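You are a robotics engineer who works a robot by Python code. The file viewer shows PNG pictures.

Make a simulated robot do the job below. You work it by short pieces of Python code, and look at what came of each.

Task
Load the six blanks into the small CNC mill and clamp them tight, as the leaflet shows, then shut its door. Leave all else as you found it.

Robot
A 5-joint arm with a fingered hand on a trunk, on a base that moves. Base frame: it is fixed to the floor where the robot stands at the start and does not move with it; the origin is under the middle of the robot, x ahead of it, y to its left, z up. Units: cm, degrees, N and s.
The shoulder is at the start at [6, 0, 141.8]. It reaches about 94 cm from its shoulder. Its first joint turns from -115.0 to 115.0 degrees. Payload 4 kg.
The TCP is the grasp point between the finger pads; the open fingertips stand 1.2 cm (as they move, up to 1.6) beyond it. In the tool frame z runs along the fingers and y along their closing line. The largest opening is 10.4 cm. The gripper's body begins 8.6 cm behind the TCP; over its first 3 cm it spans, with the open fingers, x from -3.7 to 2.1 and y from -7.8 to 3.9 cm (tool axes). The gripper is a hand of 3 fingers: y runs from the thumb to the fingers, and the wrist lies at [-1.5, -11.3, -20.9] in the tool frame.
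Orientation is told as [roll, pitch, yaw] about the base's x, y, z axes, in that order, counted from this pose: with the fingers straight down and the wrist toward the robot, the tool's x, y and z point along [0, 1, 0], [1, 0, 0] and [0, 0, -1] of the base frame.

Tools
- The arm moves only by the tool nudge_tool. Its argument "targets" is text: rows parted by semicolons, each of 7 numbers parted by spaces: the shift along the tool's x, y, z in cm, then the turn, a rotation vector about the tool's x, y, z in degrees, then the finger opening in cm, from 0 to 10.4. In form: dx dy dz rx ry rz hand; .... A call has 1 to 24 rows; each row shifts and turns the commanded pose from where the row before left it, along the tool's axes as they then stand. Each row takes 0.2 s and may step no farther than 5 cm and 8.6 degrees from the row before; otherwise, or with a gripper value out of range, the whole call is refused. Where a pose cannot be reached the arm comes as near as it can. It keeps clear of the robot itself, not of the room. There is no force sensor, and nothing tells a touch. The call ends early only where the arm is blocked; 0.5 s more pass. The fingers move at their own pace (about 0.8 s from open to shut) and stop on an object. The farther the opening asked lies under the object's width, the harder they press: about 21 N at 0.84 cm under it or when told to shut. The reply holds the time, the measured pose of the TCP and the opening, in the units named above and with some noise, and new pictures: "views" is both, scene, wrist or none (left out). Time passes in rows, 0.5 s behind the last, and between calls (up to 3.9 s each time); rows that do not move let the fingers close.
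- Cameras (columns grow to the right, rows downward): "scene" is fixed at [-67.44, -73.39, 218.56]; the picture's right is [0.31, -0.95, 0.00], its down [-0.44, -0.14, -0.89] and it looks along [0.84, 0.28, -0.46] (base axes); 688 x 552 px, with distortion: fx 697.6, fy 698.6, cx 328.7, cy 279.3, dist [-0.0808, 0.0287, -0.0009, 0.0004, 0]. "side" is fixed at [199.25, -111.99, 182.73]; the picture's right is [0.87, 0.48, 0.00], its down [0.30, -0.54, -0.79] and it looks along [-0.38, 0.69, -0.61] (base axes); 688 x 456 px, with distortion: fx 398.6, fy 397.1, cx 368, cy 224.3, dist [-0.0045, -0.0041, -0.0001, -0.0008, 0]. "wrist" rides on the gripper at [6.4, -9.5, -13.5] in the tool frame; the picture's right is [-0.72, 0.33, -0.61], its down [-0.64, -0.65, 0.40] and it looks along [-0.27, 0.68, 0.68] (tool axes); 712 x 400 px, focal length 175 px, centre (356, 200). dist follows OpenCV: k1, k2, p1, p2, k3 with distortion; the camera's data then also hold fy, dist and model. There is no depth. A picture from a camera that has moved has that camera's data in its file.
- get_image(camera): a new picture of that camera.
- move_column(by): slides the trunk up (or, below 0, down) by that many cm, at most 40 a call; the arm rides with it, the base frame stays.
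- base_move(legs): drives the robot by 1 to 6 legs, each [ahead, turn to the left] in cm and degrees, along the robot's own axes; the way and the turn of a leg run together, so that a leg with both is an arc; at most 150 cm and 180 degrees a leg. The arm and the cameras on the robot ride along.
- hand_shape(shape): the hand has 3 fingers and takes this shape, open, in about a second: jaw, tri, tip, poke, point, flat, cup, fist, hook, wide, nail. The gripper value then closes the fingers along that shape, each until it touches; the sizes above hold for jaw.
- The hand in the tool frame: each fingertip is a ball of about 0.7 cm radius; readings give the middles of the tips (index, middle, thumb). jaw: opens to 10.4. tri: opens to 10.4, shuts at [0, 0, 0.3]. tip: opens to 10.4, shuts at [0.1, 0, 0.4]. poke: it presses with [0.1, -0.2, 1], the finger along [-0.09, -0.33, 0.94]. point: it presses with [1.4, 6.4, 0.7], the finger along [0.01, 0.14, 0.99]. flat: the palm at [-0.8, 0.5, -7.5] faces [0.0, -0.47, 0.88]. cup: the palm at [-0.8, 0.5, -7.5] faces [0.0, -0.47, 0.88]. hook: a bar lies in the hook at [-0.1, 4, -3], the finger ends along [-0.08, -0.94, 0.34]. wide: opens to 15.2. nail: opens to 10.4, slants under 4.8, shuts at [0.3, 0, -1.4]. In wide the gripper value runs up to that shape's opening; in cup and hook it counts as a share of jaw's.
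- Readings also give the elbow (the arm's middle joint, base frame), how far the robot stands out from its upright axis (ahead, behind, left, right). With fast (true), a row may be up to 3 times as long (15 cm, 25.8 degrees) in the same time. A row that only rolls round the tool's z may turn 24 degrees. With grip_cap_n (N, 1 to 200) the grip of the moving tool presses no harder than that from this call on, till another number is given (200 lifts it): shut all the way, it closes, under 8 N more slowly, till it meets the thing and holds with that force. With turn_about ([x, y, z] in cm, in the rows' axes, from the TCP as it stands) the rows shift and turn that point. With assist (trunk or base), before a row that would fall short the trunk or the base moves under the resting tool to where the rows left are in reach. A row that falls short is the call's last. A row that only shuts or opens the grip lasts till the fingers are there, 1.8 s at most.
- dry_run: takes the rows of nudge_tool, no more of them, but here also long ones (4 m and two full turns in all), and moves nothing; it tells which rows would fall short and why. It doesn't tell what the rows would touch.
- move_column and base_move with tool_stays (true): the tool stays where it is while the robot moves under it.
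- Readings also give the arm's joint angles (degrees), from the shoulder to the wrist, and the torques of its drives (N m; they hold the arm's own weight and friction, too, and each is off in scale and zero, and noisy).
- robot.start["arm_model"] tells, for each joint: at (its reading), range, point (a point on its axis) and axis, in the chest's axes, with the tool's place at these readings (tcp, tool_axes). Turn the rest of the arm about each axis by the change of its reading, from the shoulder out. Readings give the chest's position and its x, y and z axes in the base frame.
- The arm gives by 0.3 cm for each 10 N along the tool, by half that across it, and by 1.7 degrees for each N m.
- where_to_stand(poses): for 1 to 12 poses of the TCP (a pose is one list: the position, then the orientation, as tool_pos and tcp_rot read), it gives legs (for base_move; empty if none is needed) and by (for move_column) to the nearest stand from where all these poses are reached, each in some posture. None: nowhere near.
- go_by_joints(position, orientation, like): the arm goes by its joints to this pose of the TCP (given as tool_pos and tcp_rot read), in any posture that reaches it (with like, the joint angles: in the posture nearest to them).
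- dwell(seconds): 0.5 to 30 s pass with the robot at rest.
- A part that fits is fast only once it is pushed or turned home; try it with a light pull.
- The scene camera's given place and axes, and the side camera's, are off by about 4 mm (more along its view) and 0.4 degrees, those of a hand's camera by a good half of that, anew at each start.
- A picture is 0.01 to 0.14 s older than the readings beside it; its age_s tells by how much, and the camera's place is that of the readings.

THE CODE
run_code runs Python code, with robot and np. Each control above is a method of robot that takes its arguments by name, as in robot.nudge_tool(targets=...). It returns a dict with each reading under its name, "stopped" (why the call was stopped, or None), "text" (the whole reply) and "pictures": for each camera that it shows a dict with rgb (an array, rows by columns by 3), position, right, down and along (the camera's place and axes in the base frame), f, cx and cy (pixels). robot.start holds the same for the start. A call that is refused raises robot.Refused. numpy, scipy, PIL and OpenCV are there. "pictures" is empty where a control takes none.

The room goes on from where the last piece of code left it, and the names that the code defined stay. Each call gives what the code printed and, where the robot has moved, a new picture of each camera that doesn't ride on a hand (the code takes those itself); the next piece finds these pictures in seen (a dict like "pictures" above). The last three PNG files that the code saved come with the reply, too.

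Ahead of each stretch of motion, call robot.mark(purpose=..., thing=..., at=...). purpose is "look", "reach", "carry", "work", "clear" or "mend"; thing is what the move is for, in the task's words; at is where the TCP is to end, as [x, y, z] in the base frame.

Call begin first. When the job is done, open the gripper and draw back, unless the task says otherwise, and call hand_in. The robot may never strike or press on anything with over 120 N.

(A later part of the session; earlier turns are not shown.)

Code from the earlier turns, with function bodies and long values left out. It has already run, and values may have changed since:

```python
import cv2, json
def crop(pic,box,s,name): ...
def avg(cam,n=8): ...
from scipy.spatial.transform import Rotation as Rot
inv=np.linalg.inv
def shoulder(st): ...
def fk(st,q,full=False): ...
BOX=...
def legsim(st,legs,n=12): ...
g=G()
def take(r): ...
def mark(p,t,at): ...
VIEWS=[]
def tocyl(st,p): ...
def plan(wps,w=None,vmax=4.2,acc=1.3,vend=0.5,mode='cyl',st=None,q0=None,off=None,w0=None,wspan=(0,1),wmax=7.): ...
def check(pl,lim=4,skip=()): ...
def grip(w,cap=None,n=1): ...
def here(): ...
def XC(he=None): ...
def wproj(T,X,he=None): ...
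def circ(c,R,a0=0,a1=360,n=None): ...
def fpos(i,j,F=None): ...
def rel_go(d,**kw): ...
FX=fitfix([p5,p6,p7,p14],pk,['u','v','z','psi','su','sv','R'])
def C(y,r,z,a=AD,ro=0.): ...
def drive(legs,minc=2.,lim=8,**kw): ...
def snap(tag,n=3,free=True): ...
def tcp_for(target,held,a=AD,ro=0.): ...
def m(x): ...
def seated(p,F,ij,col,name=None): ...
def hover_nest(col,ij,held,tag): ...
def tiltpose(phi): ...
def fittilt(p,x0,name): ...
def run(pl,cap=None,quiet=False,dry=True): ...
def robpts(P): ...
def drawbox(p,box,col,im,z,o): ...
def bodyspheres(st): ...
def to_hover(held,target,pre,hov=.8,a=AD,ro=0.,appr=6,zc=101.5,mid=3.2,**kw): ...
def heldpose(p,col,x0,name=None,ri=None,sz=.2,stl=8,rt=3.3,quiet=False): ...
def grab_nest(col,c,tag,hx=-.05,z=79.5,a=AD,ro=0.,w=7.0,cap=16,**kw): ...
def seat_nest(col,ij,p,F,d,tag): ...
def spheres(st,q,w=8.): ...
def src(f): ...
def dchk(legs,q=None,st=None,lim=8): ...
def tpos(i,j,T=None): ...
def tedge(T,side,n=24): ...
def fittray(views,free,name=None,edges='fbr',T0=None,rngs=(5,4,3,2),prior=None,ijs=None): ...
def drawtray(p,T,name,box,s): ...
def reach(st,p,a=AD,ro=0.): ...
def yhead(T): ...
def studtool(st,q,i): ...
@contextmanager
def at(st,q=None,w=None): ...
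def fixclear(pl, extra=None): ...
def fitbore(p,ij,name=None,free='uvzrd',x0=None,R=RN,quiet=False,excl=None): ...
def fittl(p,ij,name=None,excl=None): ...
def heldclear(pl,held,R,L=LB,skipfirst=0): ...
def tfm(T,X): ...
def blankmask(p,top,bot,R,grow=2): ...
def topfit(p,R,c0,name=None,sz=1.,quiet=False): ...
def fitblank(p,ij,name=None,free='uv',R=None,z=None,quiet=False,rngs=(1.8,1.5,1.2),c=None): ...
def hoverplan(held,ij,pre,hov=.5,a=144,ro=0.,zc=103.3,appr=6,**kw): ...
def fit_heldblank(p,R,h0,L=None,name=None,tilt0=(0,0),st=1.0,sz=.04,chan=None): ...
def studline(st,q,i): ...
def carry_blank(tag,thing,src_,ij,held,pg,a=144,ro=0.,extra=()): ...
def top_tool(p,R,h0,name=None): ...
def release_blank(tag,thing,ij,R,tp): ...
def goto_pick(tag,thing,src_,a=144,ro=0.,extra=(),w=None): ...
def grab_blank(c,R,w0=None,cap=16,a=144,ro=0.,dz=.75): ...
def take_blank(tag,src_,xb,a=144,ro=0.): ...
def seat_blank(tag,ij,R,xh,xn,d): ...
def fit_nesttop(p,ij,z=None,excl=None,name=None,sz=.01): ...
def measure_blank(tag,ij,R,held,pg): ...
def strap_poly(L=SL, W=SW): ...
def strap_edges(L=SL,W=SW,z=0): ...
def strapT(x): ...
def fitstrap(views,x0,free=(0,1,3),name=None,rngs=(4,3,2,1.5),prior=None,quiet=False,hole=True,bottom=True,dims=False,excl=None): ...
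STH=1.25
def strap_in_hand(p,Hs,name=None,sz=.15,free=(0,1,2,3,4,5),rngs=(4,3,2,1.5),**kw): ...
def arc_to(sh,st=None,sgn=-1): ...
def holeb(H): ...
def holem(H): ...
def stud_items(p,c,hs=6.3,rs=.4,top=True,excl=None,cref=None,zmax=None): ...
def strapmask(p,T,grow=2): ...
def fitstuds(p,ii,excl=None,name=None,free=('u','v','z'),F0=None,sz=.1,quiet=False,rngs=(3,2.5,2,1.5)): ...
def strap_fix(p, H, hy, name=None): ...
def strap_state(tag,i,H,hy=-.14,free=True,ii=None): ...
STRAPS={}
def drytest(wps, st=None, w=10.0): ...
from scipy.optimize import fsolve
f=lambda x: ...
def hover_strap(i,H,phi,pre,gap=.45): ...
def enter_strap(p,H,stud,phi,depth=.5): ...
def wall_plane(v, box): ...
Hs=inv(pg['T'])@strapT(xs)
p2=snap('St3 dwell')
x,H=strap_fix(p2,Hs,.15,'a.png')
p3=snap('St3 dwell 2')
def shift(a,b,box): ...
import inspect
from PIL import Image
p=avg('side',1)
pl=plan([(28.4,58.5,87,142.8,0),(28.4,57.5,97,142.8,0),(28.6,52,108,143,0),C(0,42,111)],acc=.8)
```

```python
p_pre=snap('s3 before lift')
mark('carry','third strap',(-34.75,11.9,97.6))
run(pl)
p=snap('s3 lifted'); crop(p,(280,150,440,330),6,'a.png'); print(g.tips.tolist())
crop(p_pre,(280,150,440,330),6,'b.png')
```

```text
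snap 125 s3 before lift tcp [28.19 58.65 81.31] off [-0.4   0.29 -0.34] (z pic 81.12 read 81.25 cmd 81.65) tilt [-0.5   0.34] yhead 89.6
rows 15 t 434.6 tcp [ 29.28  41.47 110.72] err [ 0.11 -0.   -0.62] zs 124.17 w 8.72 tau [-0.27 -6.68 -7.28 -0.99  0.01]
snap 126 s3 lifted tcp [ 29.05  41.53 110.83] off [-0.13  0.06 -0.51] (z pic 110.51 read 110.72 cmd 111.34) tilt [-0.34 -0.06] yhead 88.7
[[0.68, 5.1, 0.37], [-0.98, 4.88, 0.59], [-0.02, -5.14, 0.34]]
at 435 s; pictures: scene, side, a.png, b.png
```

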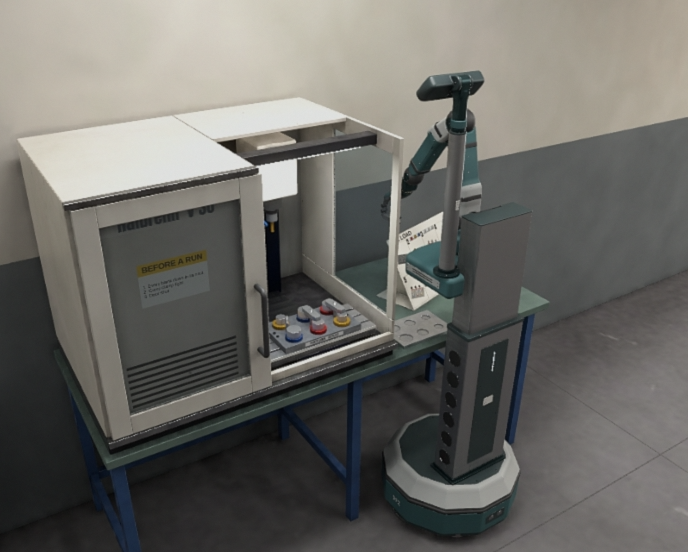

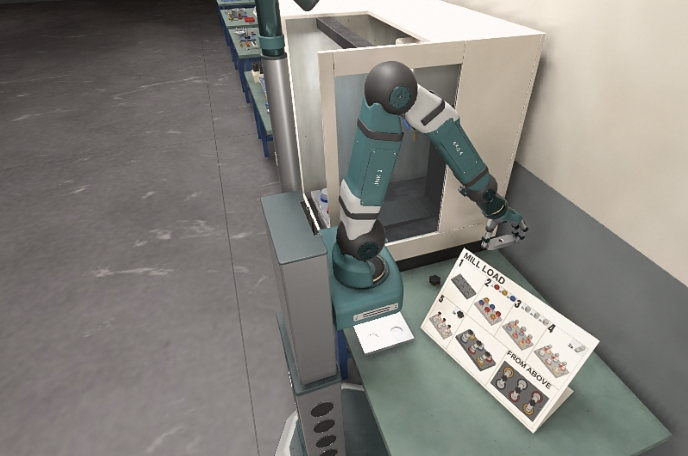

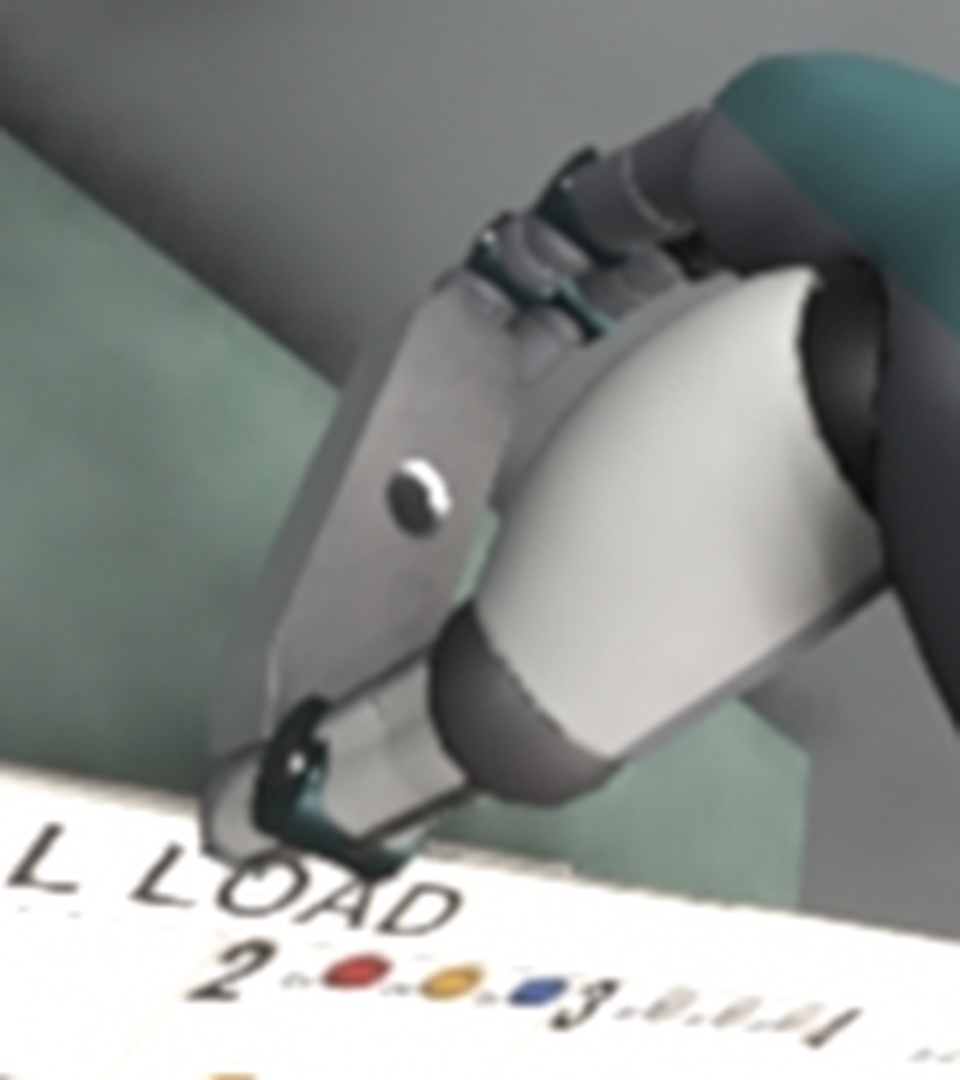

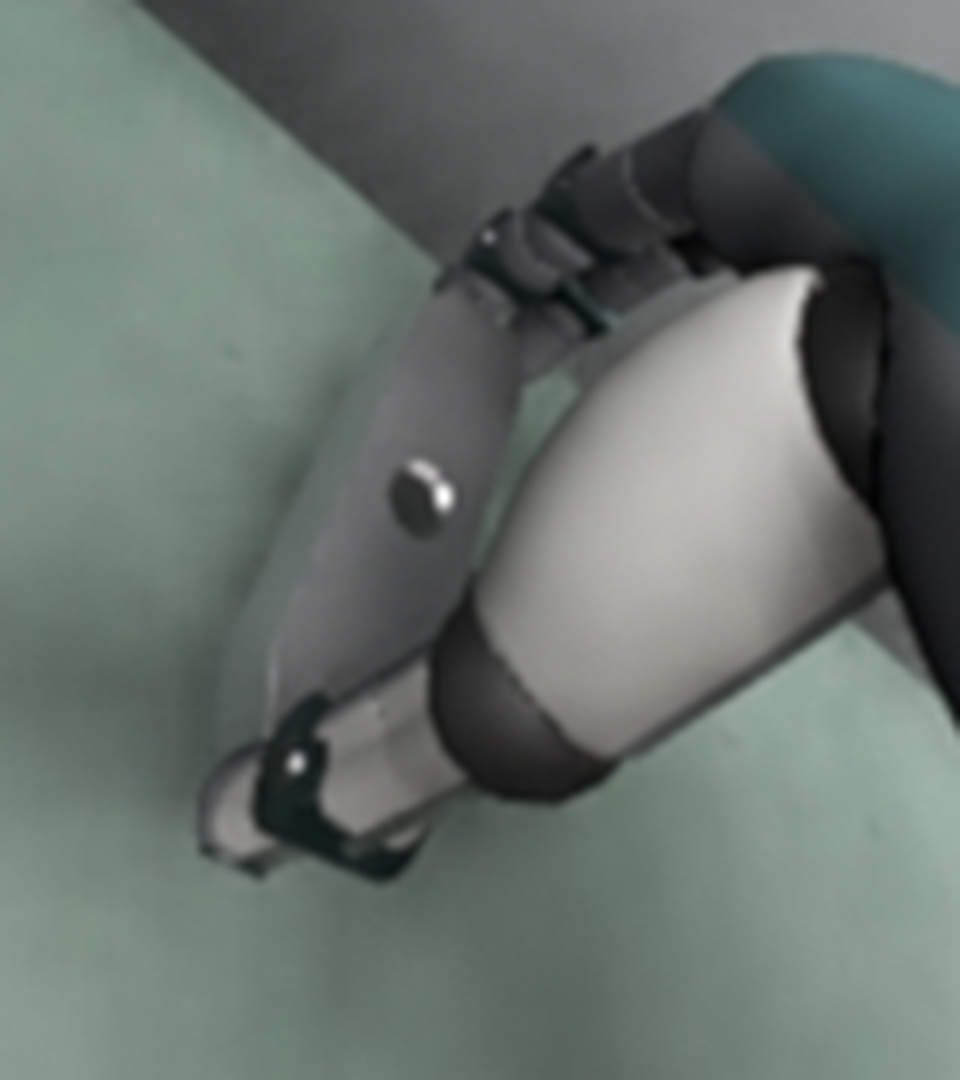

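```python
H0=Hs.copy(); H0[:3,3]=[-.03,.18,-.1]; H0[:3,:3]=Hs[:3,:3]@Rot.from_euler('y',6,degrees=True).as_matrix()
x,H1=strap_in_hand(p,H0,'a.png',sz=.03); print(H1)
for sh in [(-33,-45),(-34,-47),(-35,-45)]:
    f=lambda x:shoulder(legsim(g.sc,[[-13,0],[-30,x[0]],[x[1],0]])[-1])[:2]-np.array(sh)
    x=fsolve(f,[-80,-55]); legs=[[-13,0],[-30,x[0]],[x[1],0]]; print(sh,x,legsim(g.sc,legs)[-1],dchk(legs))
```

```text
fit [ 28.97  41.66 110.95  94.82   5.13   8.23] sd [0.02 0.04 0.06 0.45 0.75 0.65] n [0, 3, 5, 5, 22, 17, 4, 2, 0, 1, 24] med 0.17
in hand [ 0.08  0.12 -0.12] pose [ 28.97  41.66 110.95  94.82   5.13   8.23]
[[-0.98  0.1  -0.15  0.08]
 [ 0.11  0.99 -0.07  0.12]
 [ 0.14 -0.09 -0.99 -0.12]
 [ 0.    0.    0.    1.  ]]
(-33, -45) [-84.66 -51.38] [-38.96 -45.68   6.55 124.17] {'bench': (7.4, 'col', 0), 'rwall': (5.0, 'chest', 1), 'post': (5.2, 'chest', 1), 'leg1': (6.0, 'base', 0), 'leaf': (6.4, 'fing', 7)}
(-34, -47) [-82.85 -52.84] [-39.94 -47.87   8.36 124.17] {'bench': (7.4, 'col', 0), 'rwall': (5.0, 'chest', 1), 'post': (5.2, 'chest', 1), 'leg1': (6.0, 'base', 0), 'leaf': (6.4, 'fing', 7)}
(-35, -45) [-84.88 -53.34] [-40.96 -45.66   6.33 124.17] {'bench': (7.4, 'col', 0), 'rwall': (5.0, 'chest', 1), 'post': (5.2, 'chest', 1), 'leg1': (6.0, 'base', 0), 'leaf': (6.4, 'fing', 7)}
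at 435 s; pictures: a.png
```

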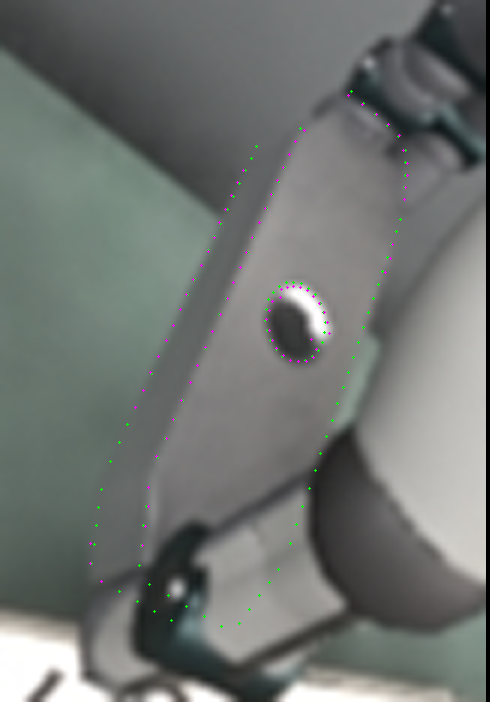

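```python
H=H1.copy(); sh=(-42.5,-46)
f=lambda x:shoulder(legsim(g.sc,[[-13,0],[-30,x[0]],[x[1],0]])[-1])[:2]-np.array(sh)
x=fsolve(f,[-80,-55]); legs=[[-13,0],[-30,x[0]],[x[1],0]]; print(legs,legsim(g.sc,legs)[-1],dchk(legs))
drive(legs)
p=snap('s3 at mill'); print(g.tips.tolist(),g.w); x,H2=strap_in_hand(p,H,'a.png',sz=.03)
```

```text
[[-13, 0], [-30, np.float64(-84.73564256517552)], [np.float64(-60.92091050653203), 0]] [-48.46 -46.68   6.47 124.17] {'bench': (7.4, 'col', 0), 'rwall': (5.0, 'chest', 1), 'post': (5.2, 'chest', 1), 'leg1': (6.0, 'base', 0), 'leaf': (6.4, 'fing', 7)}
legs [[-13.0, 0.0], [-30.0, -84.7], [-60.9, 0.0]] near {'bench': (7.4, 'col', 0), 'rwall': (5.0, 'chest', 1), 'post': (5.2, 'chest', 1), 'leg1': (6.0, 'base', 0), 'leaf': (6.4, 'fing', 7)}
stand [-47.62 -47.16   7.4  124.  ] shoulder [-41.67 -46.39 124.  ] d [ 0.06  0.28 -0.4 ] dq [-0.5   0.95  0.06 -1.01  0.6 ]
snap 127 s3 at mill tcp [ -0.22 -41.28 110.76] off [ 0.05  0.13 -0.41] (z pic 110.52 read 110.68 cmd 111.17) tilt [-0.12  0.33] yhead 4.9
[[0.55, 5.06, 0.44], [-1.1, 4.85, 0.47], [-0.02, -5.14, 0.34]] 8.72
fit [ -0.11 -41.18 110.89  10.32   3.58   6.94] sd [0.03 0.01 0.04 0.4  0.75 0.58] n [0, 5, 5, 5, 5, 5, 22, 22, 4, 5, 0, 0, 24] med 0.16
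in hand [ 0.09  0.12 -0.13] pose [ -0.11 -41.18 110.89  10.32   3.58   6.94]
at 443 s; pictures: scene, side, a.png
```

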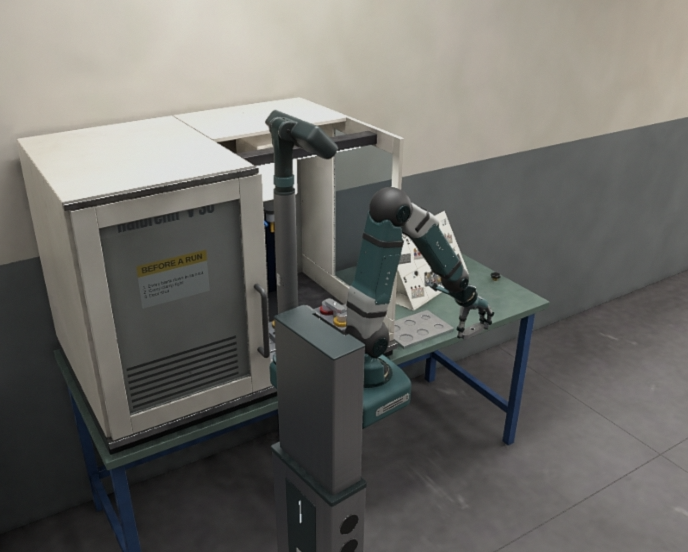

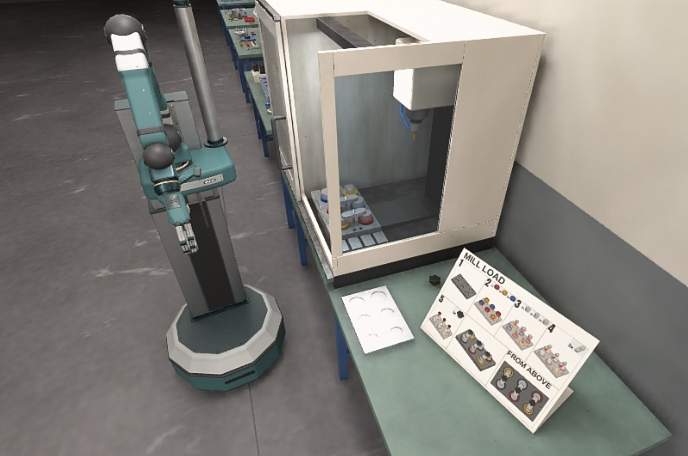

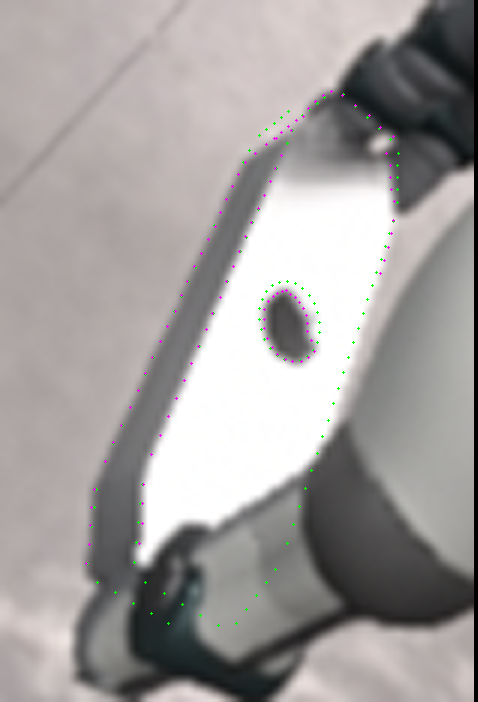

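```python
H=H2.copy(); phi=-6.; a4,r4=tiltpose(phi); a4+=2.; g.off=np.array([-.05,.1,-.2])
stud=fpos(-1,0)+[0,0,FX['hs']]; t=tcp_for(stud+[0,0,.5],holeb(H),a4,r4); ht=tocyl(g.sc,t); print(t,ht)
pl=plan([C(ht[0]-30,42,108,143,0),C(ht[0]-8,44,104.5,a4,r4),C(ht[0]-.5,50,103,a4,r4),C(ht[0],ht[1]-2.5,101.9,a4,r4),(*t,a4,r4)],acc=.9)
c=check(pl,6,('bench','plate')); Ts=fk(g.sc,pl['qs'][-1])@H
print(len(pl['ws']),c,fixclear(pl),max(q[2] for q in pl['qs']),'strap heading %.1f'%yhead(Ts),Ts[:3,2]*57.3)
```

```text
[-34.63  11.75 100.27] [np.float64(75.70205156152198), np.float64(58.561497723104864), np.float64(100.26877338384422)]
22 {'cab': (3.7, 'cam', 17)} (3.03, 'fing', -1, 18) 139.6368535313754 strap heading 95.7 [ 1.19 -1.01 57.28]
at 443 s; pictures: none, as the robot has not moved
```

```python
run(pl)
p,H,stud,d=strap_state('s3 hover',-1,H,hy=.15)
```

```text
rows 22 t 447.3 tcp [-34.85  11.88 100.41] err [-0.26  0.24 -0.06] zs 124.07 w 8.78 tau [ -0.6  -13.74  -6.43  -1.09   0.04]
snap 128 s3 hover tcp [-34.94  11.94 100.34] off [-0.35  0.29 -0.13] (z pic 100.25 read 100.41 cmd 100.47) tilt [ 5.71 -1.95] yhead 90.2
[[0.55, 5.06, 0.44], [-1.2, 4.82, 0.39], [-0.05, -5.16, 0.33]]
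fit [-35.05  12.03 100.46  96.68   1.45   3.2 ] sd [0.01 0.02 0.   0.48 0.64 0.65] n [0, 6, 5, 5, 22, 22, 4, 5, 0, 0, 24] med 0.22
in hand [ 0.1   0.09 -0.13] pose [-35.05  12.03 100.46  96.68   1.45   3.2 ]
height by y-constraint -0.05
fit [-25.1   11.83  92.56] sd [0.03 0.04 0.05] n [6, 13, 9, 0] med 0.20
stud [-34.76  11.75  98.63] [-34.76  11.75  92.56] hole bottom - stud [-0.36  0.31  0.58]
at 447 s; pictures: scene, side, a.png, b.png
```

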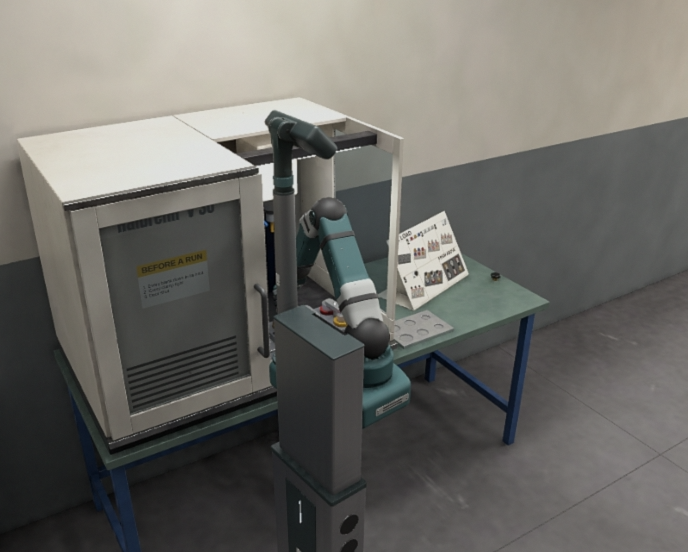

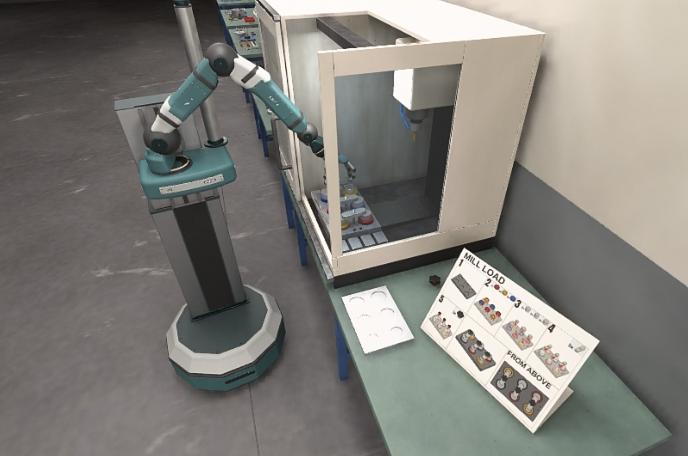

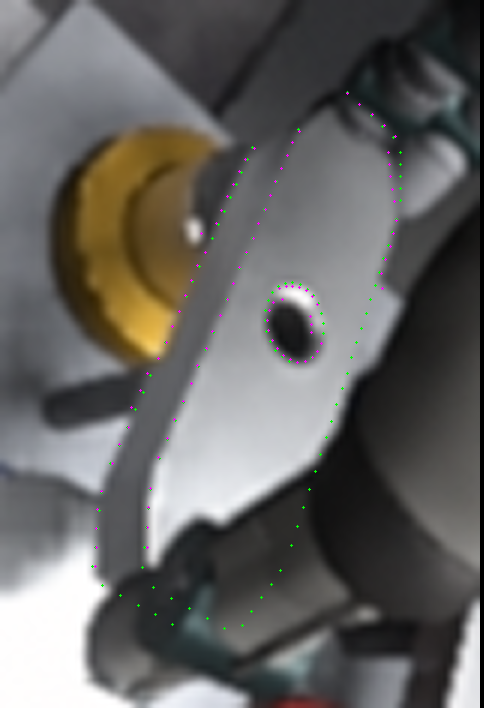

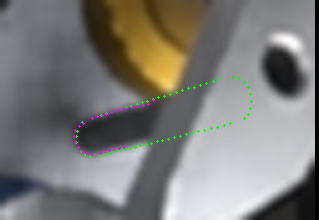

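```python
mark('work','third strap onto the left stud',(-34.75,11.9,97.6))
rel_go([.34,-.33,-.3],vmax=.4,vend=.3)
p,H,stud,d=strap_state('s3 hover2',-1,H,hy=.15)
```

```text
rows 2 t 448.2 tcp [-34.47  11.54 100.05] err [-0.22  0.22 -0.12] zs 124.07 w 8.71 tau [ -0.15 -13.13  -6.95  -1.1   -0.02]
snap 129 s3 hover2 tcp [-34.51  11.66 100.08] off [-0.27  0.34 -0.09] (z pic 100.07 read 100.05 cmd 100.17) tilt [ 5.63 -1.83] yhead 89.7
[[0.55, 5.06, 0.44], [-1.2, 4.82, 0.39], [0.03, -4.96, 0.4]]
fit [-34.63  11.75 100.2   92.69  -3.51   3.55] sd [0.01 0.02 0.   0.33 0.52 0.66] n [0, 4, 5, 5, 5, 5, 22, 22, 4, 4, 0, 0, 24] med 0.17
in hand [ 0.11  0.09 -0.14] pose [-34.63  11.75 100.2   92.69  -3.51   3.55]
height by y-constraint -0.05
fit [-25.04  11.87  92.56] sd [0.03 0.04 0.05] n [8, 14, 9, 0] med 0.21
stud [-34.7   11.79  98.63] [-34.7   11.79  92.56] hole bottom - stud [-0.01 -0.12  0.32]
at 448 s; pictures: scene, side, a.png, b.png
```

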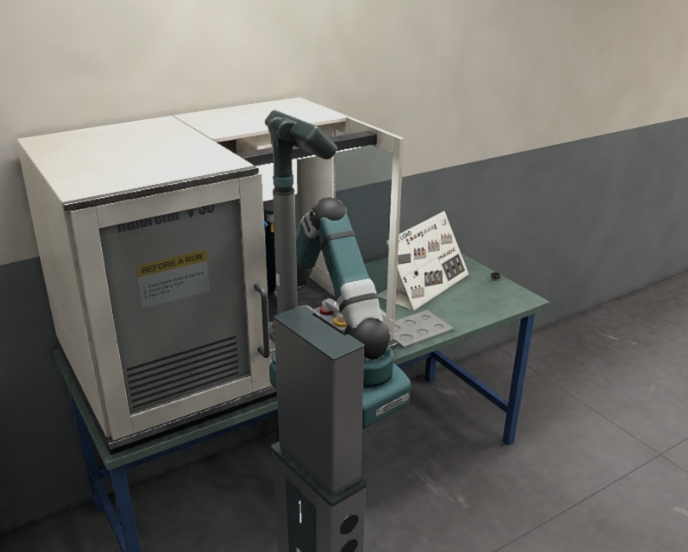

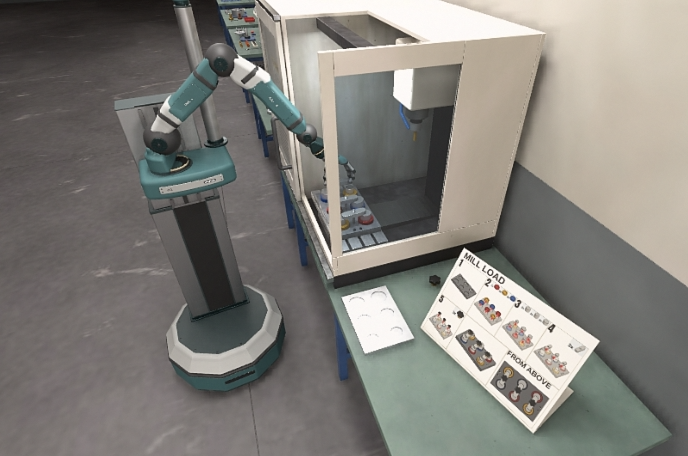

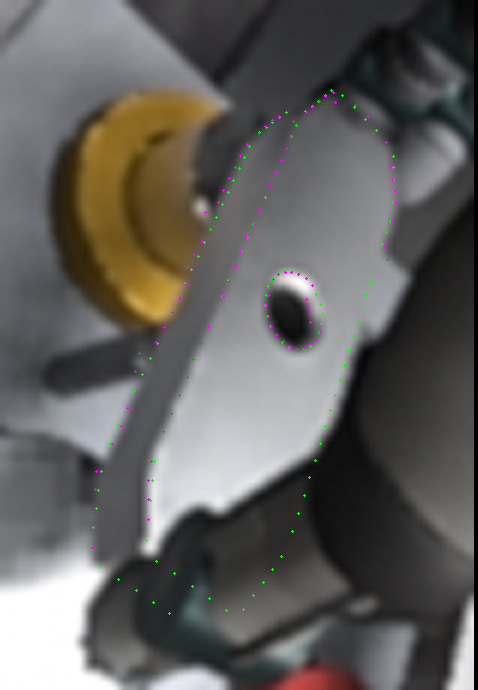

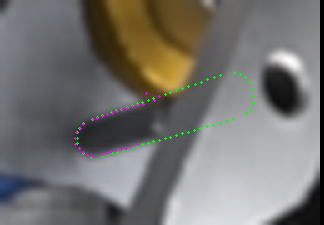

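```python
rel_go([0,.03,-.85],vmax=.33,vend=.25)
p,H,stud,d=strap_state('s3 enter',-1,H,hy=.15,free=False)
```

```text
rows 3 t 449.0 tcp [-34.33  11.61  99.19] err [-0.08  0.26 -0.13] zs 124.07 w 8.67 tau [ -0.01 -13.28  -6.92  -1.2   -0.01]
snap 130 s3 enter tcp [-34.5   11.76  99.29] off [-0.25  0.41 -0.03] (z pic 99.34 read 99.19 cmd 99.32) tilt [ 5.68 -1.93] yhead 89.8
[[0.64, 4.99, 0.54], [-1.2, 4.82, 0.39], [0.06, -4.98, 0.32]]
fit [-34.69  11.81  99.41  92.82  -2.86   5.82] sd [0.01 0.02 0.   0.49 0.62 0.66] n [0, 8, 5, 5, 22, 22, 4, 5, 0, 0, 24] med 0.20
in hand [ 0.18  0.05 -0.14] pose [-34.69  11.81  99.41  92.82  -2.86   5.82]
height by y-constraint -0.00
fit [-25.04  11.92  92.56] sd [0.03 0.03 0.05] n [4, 10, 9, 0] med 0.13
stud [-34.7   11.83  98.63] [-34.7   11.83  92.56] hole bottom - stud [-0.12 -0.09 -0.47]
at 449 s; pictures: scene, side, a.png, b.png
```

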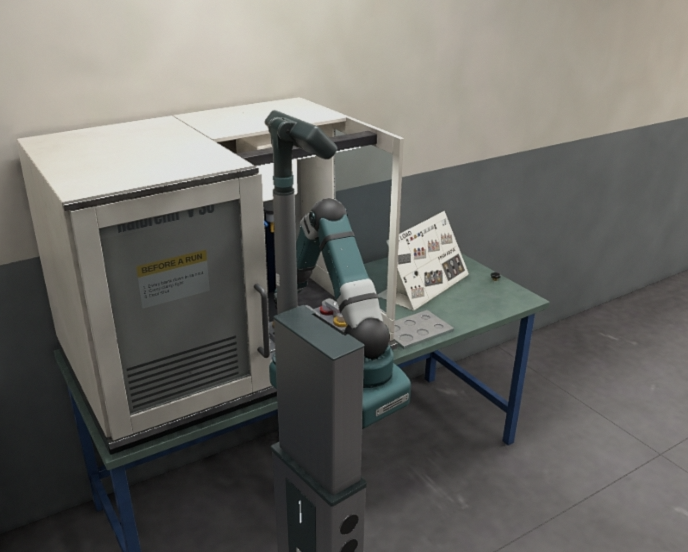

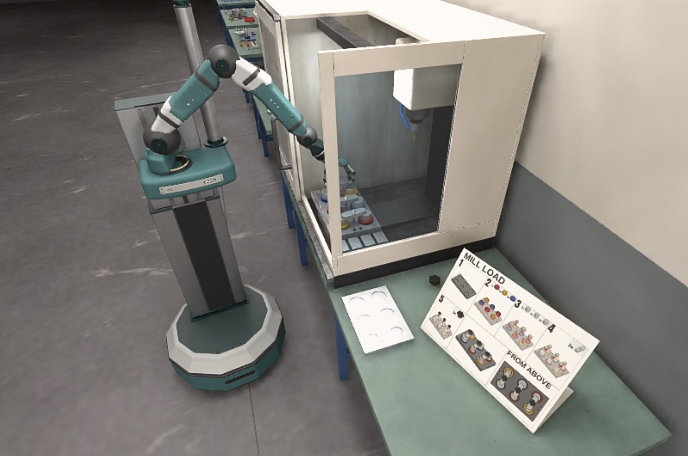

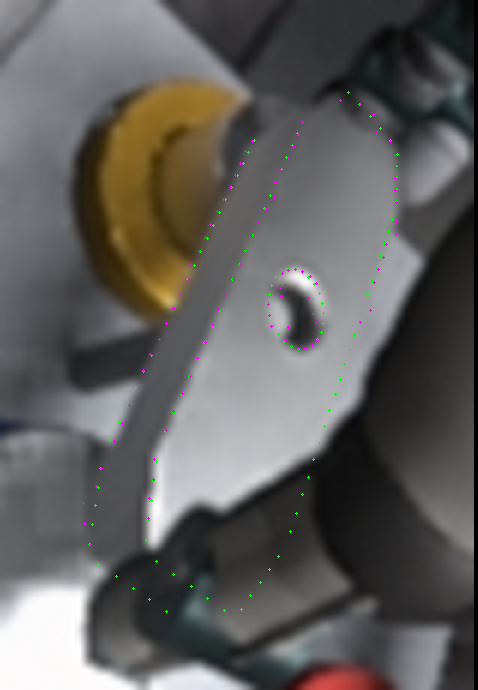

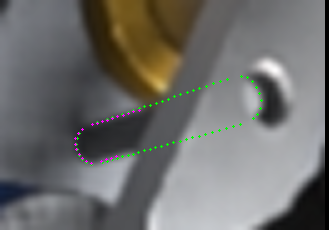

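```python
rel_go([0,.03,97.65-here()[2]],vmax=.5,vend=.3)
p0=snap('s3 down',free=False); crop(p0,(280,150,440,330),5,'c.png')
assert g.err[2]<.25
mark('clear','third strap',(-34.6,11.8,97.65)); g.hold=None; grip(10.3)
p=snap('s3 released',free=False); x,Hr=strap_in_hand(p,inv(p['T'])@strapT(np.array([-34.72,11.85,97.5,94,0,0])),'a.png',sz=.05); crop(p,(200,100,480,380),3,'b.png')
```

```text
rows 4 t 450.1 tcp [-34.34  11.72  97.83] err [-0.1   0.34  0.15] zs 124.08 w 8.62 tau [  0.95 -11.98  -4.92  -0.47  -0.08]
snap 131 s3 down tcp [-34.48  11.79  97.74] off [-0.23  0.41  0.06] (z pic 97.69 read 97.83 cmd 97.68) tilt [ 5.67 -1.66] yhead 89.8
grip w 9.95 tips [[0.72, 5.81, 0.31], [-1.06, 5.96, 0.4], [0.07, -5.79, 0.24]] tcp [-34.36  11.54  97.5 ] err [-0.12  0.16 -0.18] tau [ -0.36 -12.52  -5.63  -0.59  -0.02] None
snap 132 s3 released tcp [-34.5   11.64  97.48] off [-0.26  0.27 -0.2 ] (z pic 97.48 read 97.50 cmd 97.68) tilt [ 5.59 -1.88] yhead 89.8
fit [-34.9   11.43  98.01  91.63  -2.03   4.64] sd [0.06 0.09 0.13 0.54 0.87 0.83] n [0, 5, 5, 5, 20, 22, 5, 5, 1, 2, 24] med 0.22
in hand [ 0.34 -0.23 -0.56] pose [-34.9   11.43  98.01  91.63  -2.03   4.64]
at 451 s; pictures: scene, side, c.png, a.png, b.png
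```

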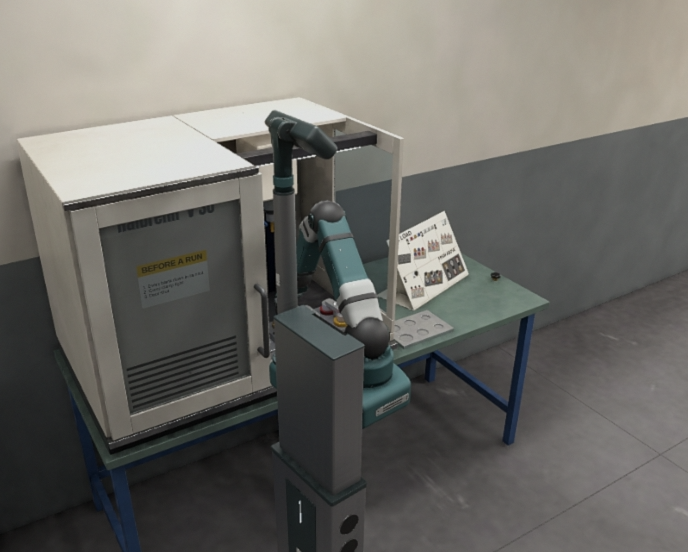

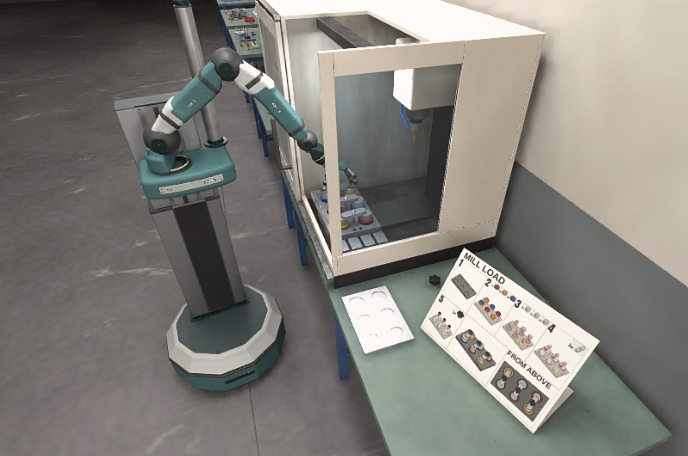

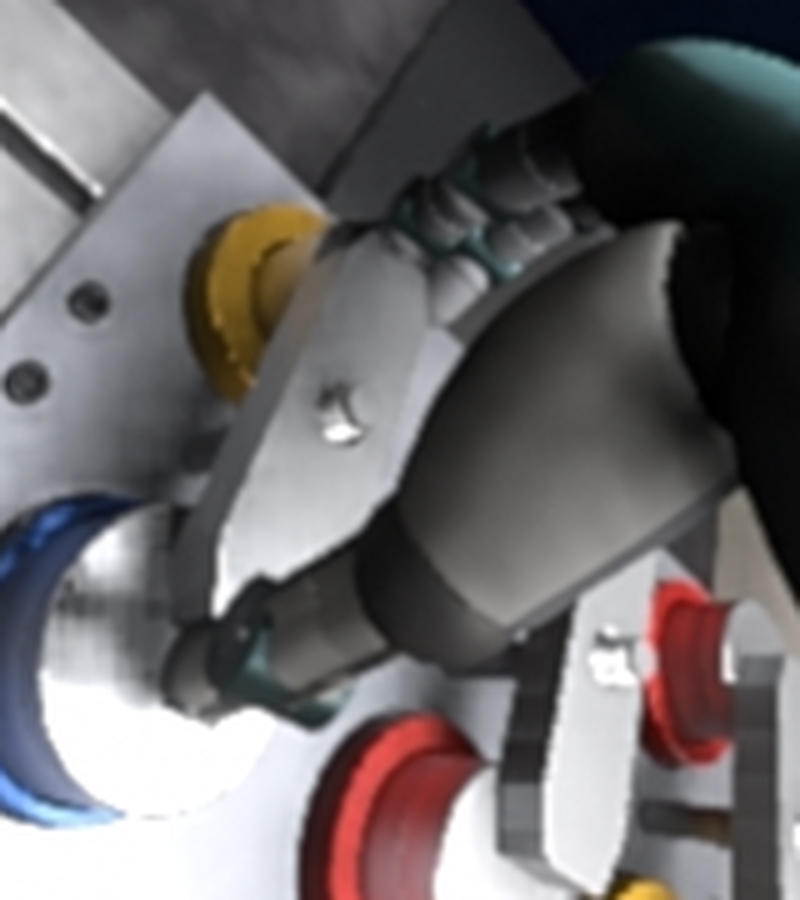

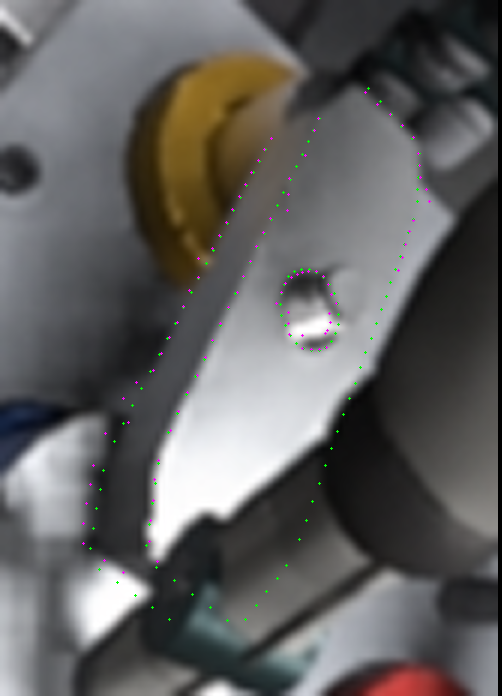

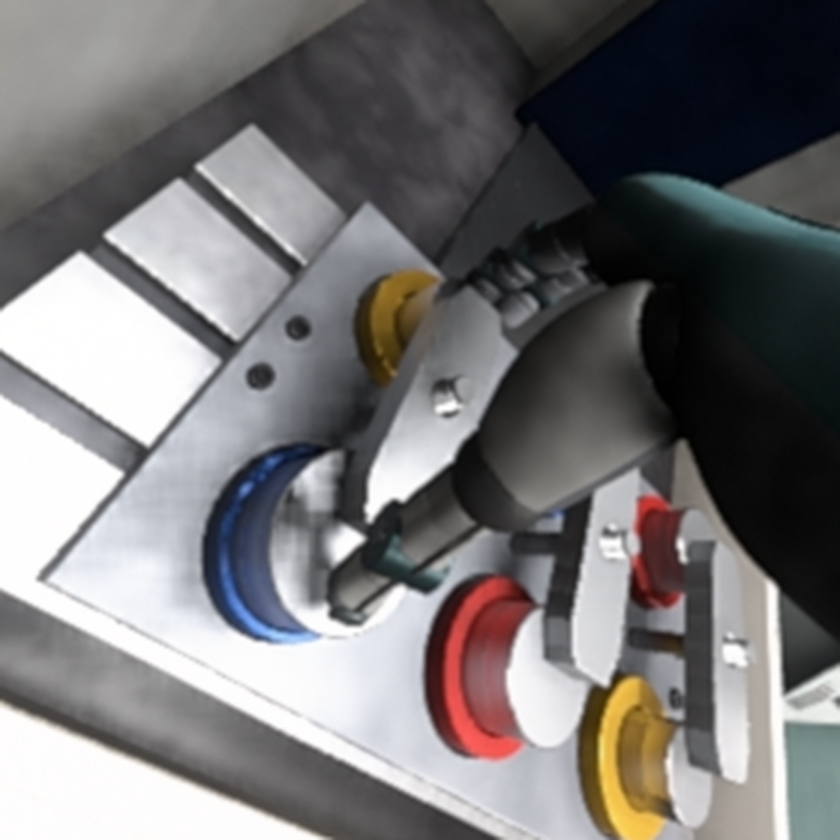

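```python
p=snap('s3 released b',n=6,free=False)
import cv2
def overlay(p,curves,box,scale,name,gam=1.):
    im=np.clip(p['rgb'],0,255).astype(np.float32); im=(255*(im/255)**gam).astype(np.uint8)[box[1]:box[3],box[0]:box[2]]
    im=cv2.resize(im,None,fx=scale,fy=scale,interpolation=cv2.INTER_CUBIC)
    for X,col in curves:
        uv=np.array([wproj(p['T'],x) for x in np.atleast_2d(X)]).reshape(-1,2)
        for u,v in uv: cv2.circle(im,(int((u-box[0]+.5)*scale),int((v-box[1]+.5)*scale)),1,col,-1)
    Image.fromarray(im).save(name)
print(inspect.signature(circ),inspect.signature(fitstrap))
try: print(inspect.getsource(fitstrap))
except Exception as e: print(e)
cs=[]
for i in (-1,0,1):
    s=fpos(i,0)+[0.05,-.15,0]
    cs+=[(circ(s+[0,0,FX['hs']],.45,0,360,24),(255,0,0)),(circ([s[0],s[1],97.5],.6,0,360,24),(0,255,0))]
overlay(p,cs,(310,180,470,370),6,'a.png'); overlay(p,[],(310,180,470,370),6,'b.png')
```

```text
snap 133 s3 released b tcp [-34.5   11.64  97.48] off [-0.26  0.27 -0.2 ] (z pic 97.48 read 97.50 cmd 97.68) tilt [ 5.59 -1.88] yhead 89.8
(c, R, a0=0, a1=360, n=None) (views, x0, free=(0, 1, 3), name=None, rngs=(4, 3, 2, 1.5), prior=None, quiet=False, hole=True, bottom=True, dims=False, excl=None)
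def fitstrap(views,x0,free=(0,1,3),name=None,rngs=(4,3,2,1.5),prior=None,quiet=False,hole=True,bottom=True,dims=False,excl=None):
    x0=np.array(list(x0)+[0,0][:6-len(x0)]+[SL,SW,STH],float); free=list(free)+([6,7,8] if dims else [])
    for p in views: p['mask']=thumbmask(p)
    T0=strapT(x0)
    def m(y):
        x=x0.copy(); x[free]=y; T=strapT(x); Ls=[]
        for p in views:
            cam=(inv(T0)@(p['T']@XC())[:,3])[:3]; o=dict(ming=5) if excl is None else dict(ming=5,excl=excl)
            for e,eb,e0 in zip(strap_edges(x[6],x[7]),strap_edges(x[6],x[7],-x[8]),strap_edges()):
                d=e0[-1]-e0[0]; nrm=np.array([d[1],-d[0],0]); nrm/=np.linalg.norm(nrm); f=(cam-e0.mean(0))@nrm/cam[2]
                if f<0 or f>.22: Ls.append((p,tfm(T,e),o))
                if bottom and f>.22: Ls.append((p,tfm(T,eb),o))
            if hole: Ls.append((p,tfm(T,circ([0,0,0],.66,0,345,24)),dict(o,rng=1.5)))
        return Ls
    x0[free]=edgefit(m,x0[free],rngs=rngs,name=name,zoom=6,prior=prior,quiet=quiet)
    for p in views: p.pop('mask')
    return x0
at 451 s; pictures: a.png, b.png
```

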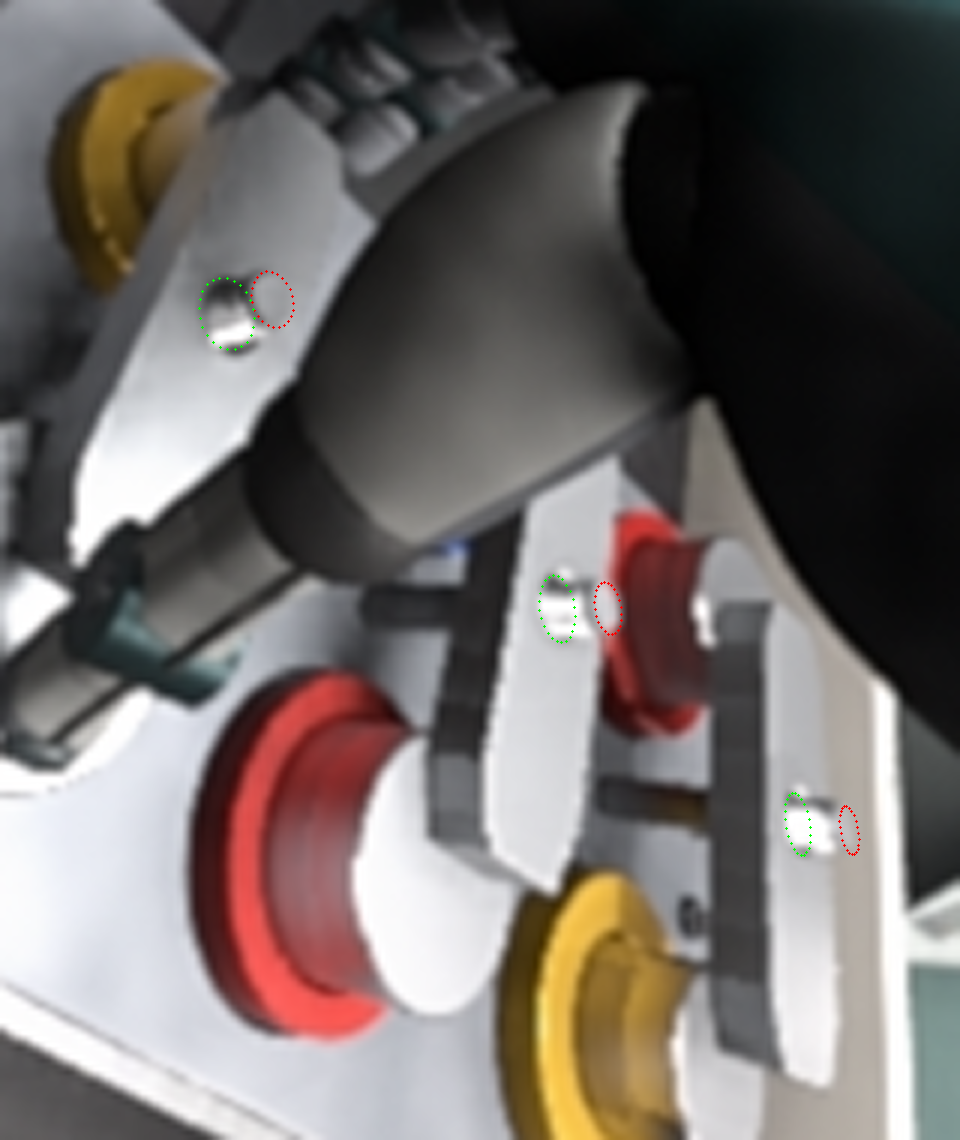

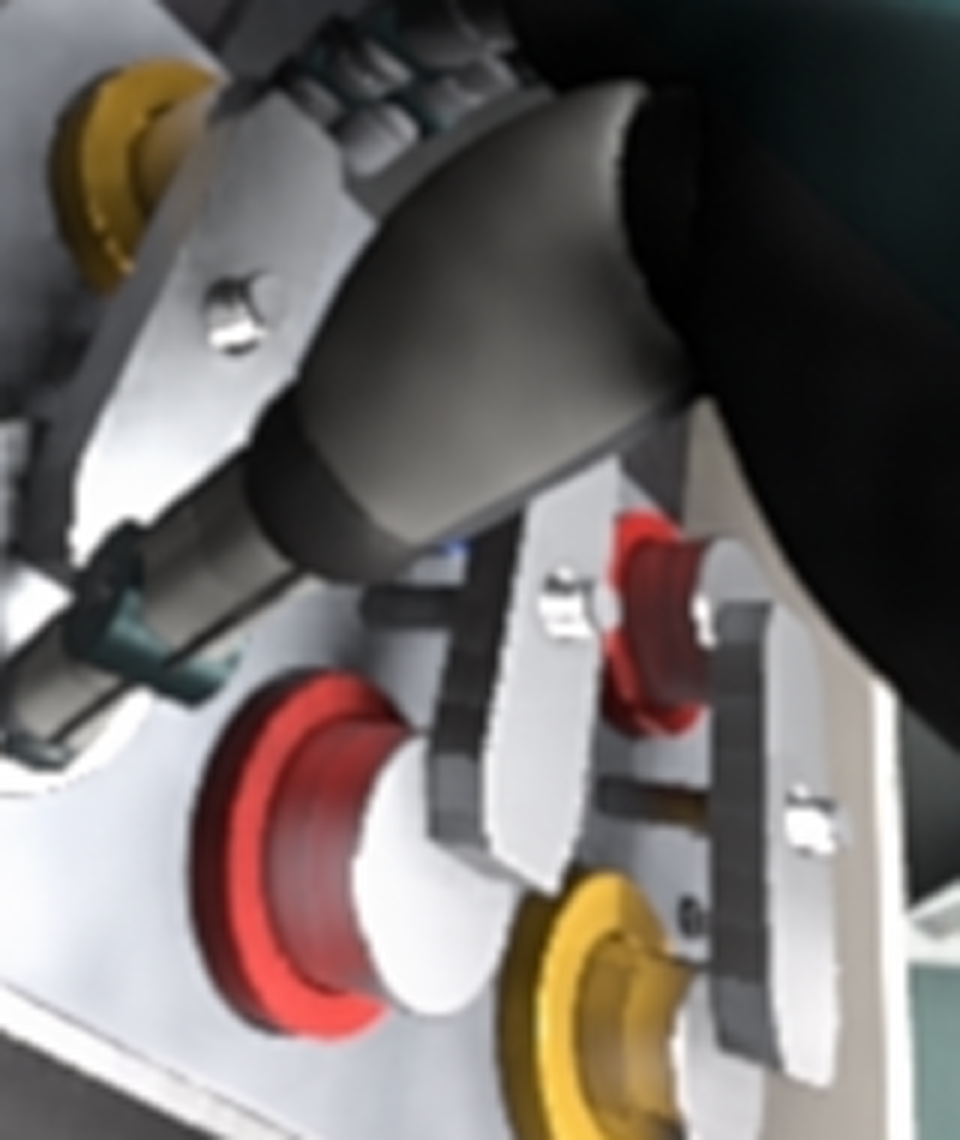

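```python
x=fitstrap([p],np.array([-34.72,11.8,97.5,93,0,0]),free=(0,1,3),name=None,hole=False); print(x); STRAPS[-1]=strapT(x)
K={1:(74,24),2:(10.4,34),3:(10.2,54.3)}
for k,(u,v) in K.items():
    L=[]
    for n,q in enumerate(VIEWS):
        X=np.array([u,v,80.]); cam=(q['T']@XC()); d=np.linalg.norm(cam[:3,3]-X); uv=np.array(wproj(q['T'],X)).ravel(); zc=(inv(cam)@[*X,1])[2]
        if zc>0 and 15<uv[0]<697 and 10<uv[1]<390 and d<36: L.append((n,round(d,1),uv.round().astype(int).tolist(),round(np.degrees(np.arcsin((cam[2,3]-80)/d)))))
    print(k,L)
```

```text
fit [-34.63  11.77  93.09] sd [0.01 0.02 0.28] n [0, 4, 5, 5, 19, 21, 5, 5, 1, 2] med 0.37
[-34.63  11.77  97.5   93.09   0.     0.     4.67   1.4    1.25]
1 [(16, np.float64(35.2), [392, 185], 31), (17, np.float64(32.7), [410, 177], 24), (21, np.float64(26.4), [329, 165], 42), (22, np.float64(23.4), [341, 147], 35), (25, np.float64(26.4), [326, 164], 43), (26, np.float64(21.3), [351, 170], 38), (27, np.float64(23.4), [338, 182], 44), (28, np.float64(27.8), [347, 210], 26), (29, np.float64(28.2), [335, 206], 22), (30, np.float64(33.1), [371, 206], 40), (31, np.float64(31.7), [380, 181], 33), (32, np.float64(26.9), [380, 163], 30)]
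2 [(42, np.float64(18.3), [256, 312], 78), (43, np.float64(13.8), [272, 314], 74), (57, np.float64(34.7), [161, 22], 32), (75, np.float64(35.0), [276, 75], 31), (76, np.float64(33.9), [286, 57], 27), (81, np.float64(35.2), [389, 149], 26), (85, np.float64(35.6), [348, 123], 30), (86, np.float64(34.3), [357, 109], 25), (101, np.float64(30.3), [325, 241], 58), (102, np.float64(27.2), [434, 274], 27), (103, np.float64(24.4), [415, 254], 30), (104, np.float64(24.9), [388, 234], 38), (105, np.float64(23.4), [403, 227], 34), (106, np.float64(23.5), [403, 226], 34), (107, np.float64(29.3), [320, 235], 58)]
3 [(37, np.float64(18.8), [256, 264], 77), (38, np.float64(13.6), [262, 270], 76), (42, np.float64(28.3), [356, 180], 39), (43, np.float64(25.6), [375, 164], 31), (113, np.float64(19.8), [73, 138], 51), (114, np.float64(17.8), [29, 99], 46), (115, np.float64(17.8), [30, 99], 46), (116, np.float64(19.8), [64, 134], 51), (118, np.float64(19.9), [89, 132], 51), (119, np.float64(19.9), [89, 132], 51), (120, np.float64(18.3), [76, 98], 45), (121, np.float64(18.3), [77, 98], 45), (122, np.float64(19.8), [93, 125], 50), (123, np.float64(19.8), [93, 125], 50), (124, np.float64(19.8), [93, 125], 50), (125, np.float64(19.8), [93, 125], 50)]
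at 451 s; pictures: none, as the robot has not moved
```

```python
def sheet(items,name,half=36,scale=6,gam=.6,cols=3):
    ims=[]
    for n,X in items:
        q=VIEWS[n]; uv=np.array(wproj(q['T'],np.array(X,float))).ravel().round().astype(int)
        im=np.pad(np.clip(q['rgb'],0,255),((half,half),(half,half),(0,0))); im=im[uv[1]:uv[1]+2*half,uv[0]:uv[0]+2*half]
        im=(255*(im/255.)**gam).astype(np.uint8); im=cv2.resize(im,None,fx=scale,fy=scale,interpolation=cv2.INTER_CUBIC); cv2.putText(im,str(n),(5,20),0,.7,(255,255,0),2); ims.append(im)
    while len(ims)%cols: ims.append(ims[0]*0)
    Image.fromarray(np.vstack([np.hstack(ims[i:i+cols]) for i in range(0,len(ims),cols)])).save(name)
sheet([(n,(*K[1],80)) for n in (17,22,26,27,28,29)],'a.png')
sheet([(n,(*K[2],80)) for n in (42,43,101,103,105,107)],'b.png')
sheet([(n,(*K[3],80)) for n in (37,38,43,113,120,125)],'c.png',half=75,scale=3)
```

```text
at 451 s; pictures: a.png, b.png, c.png
```

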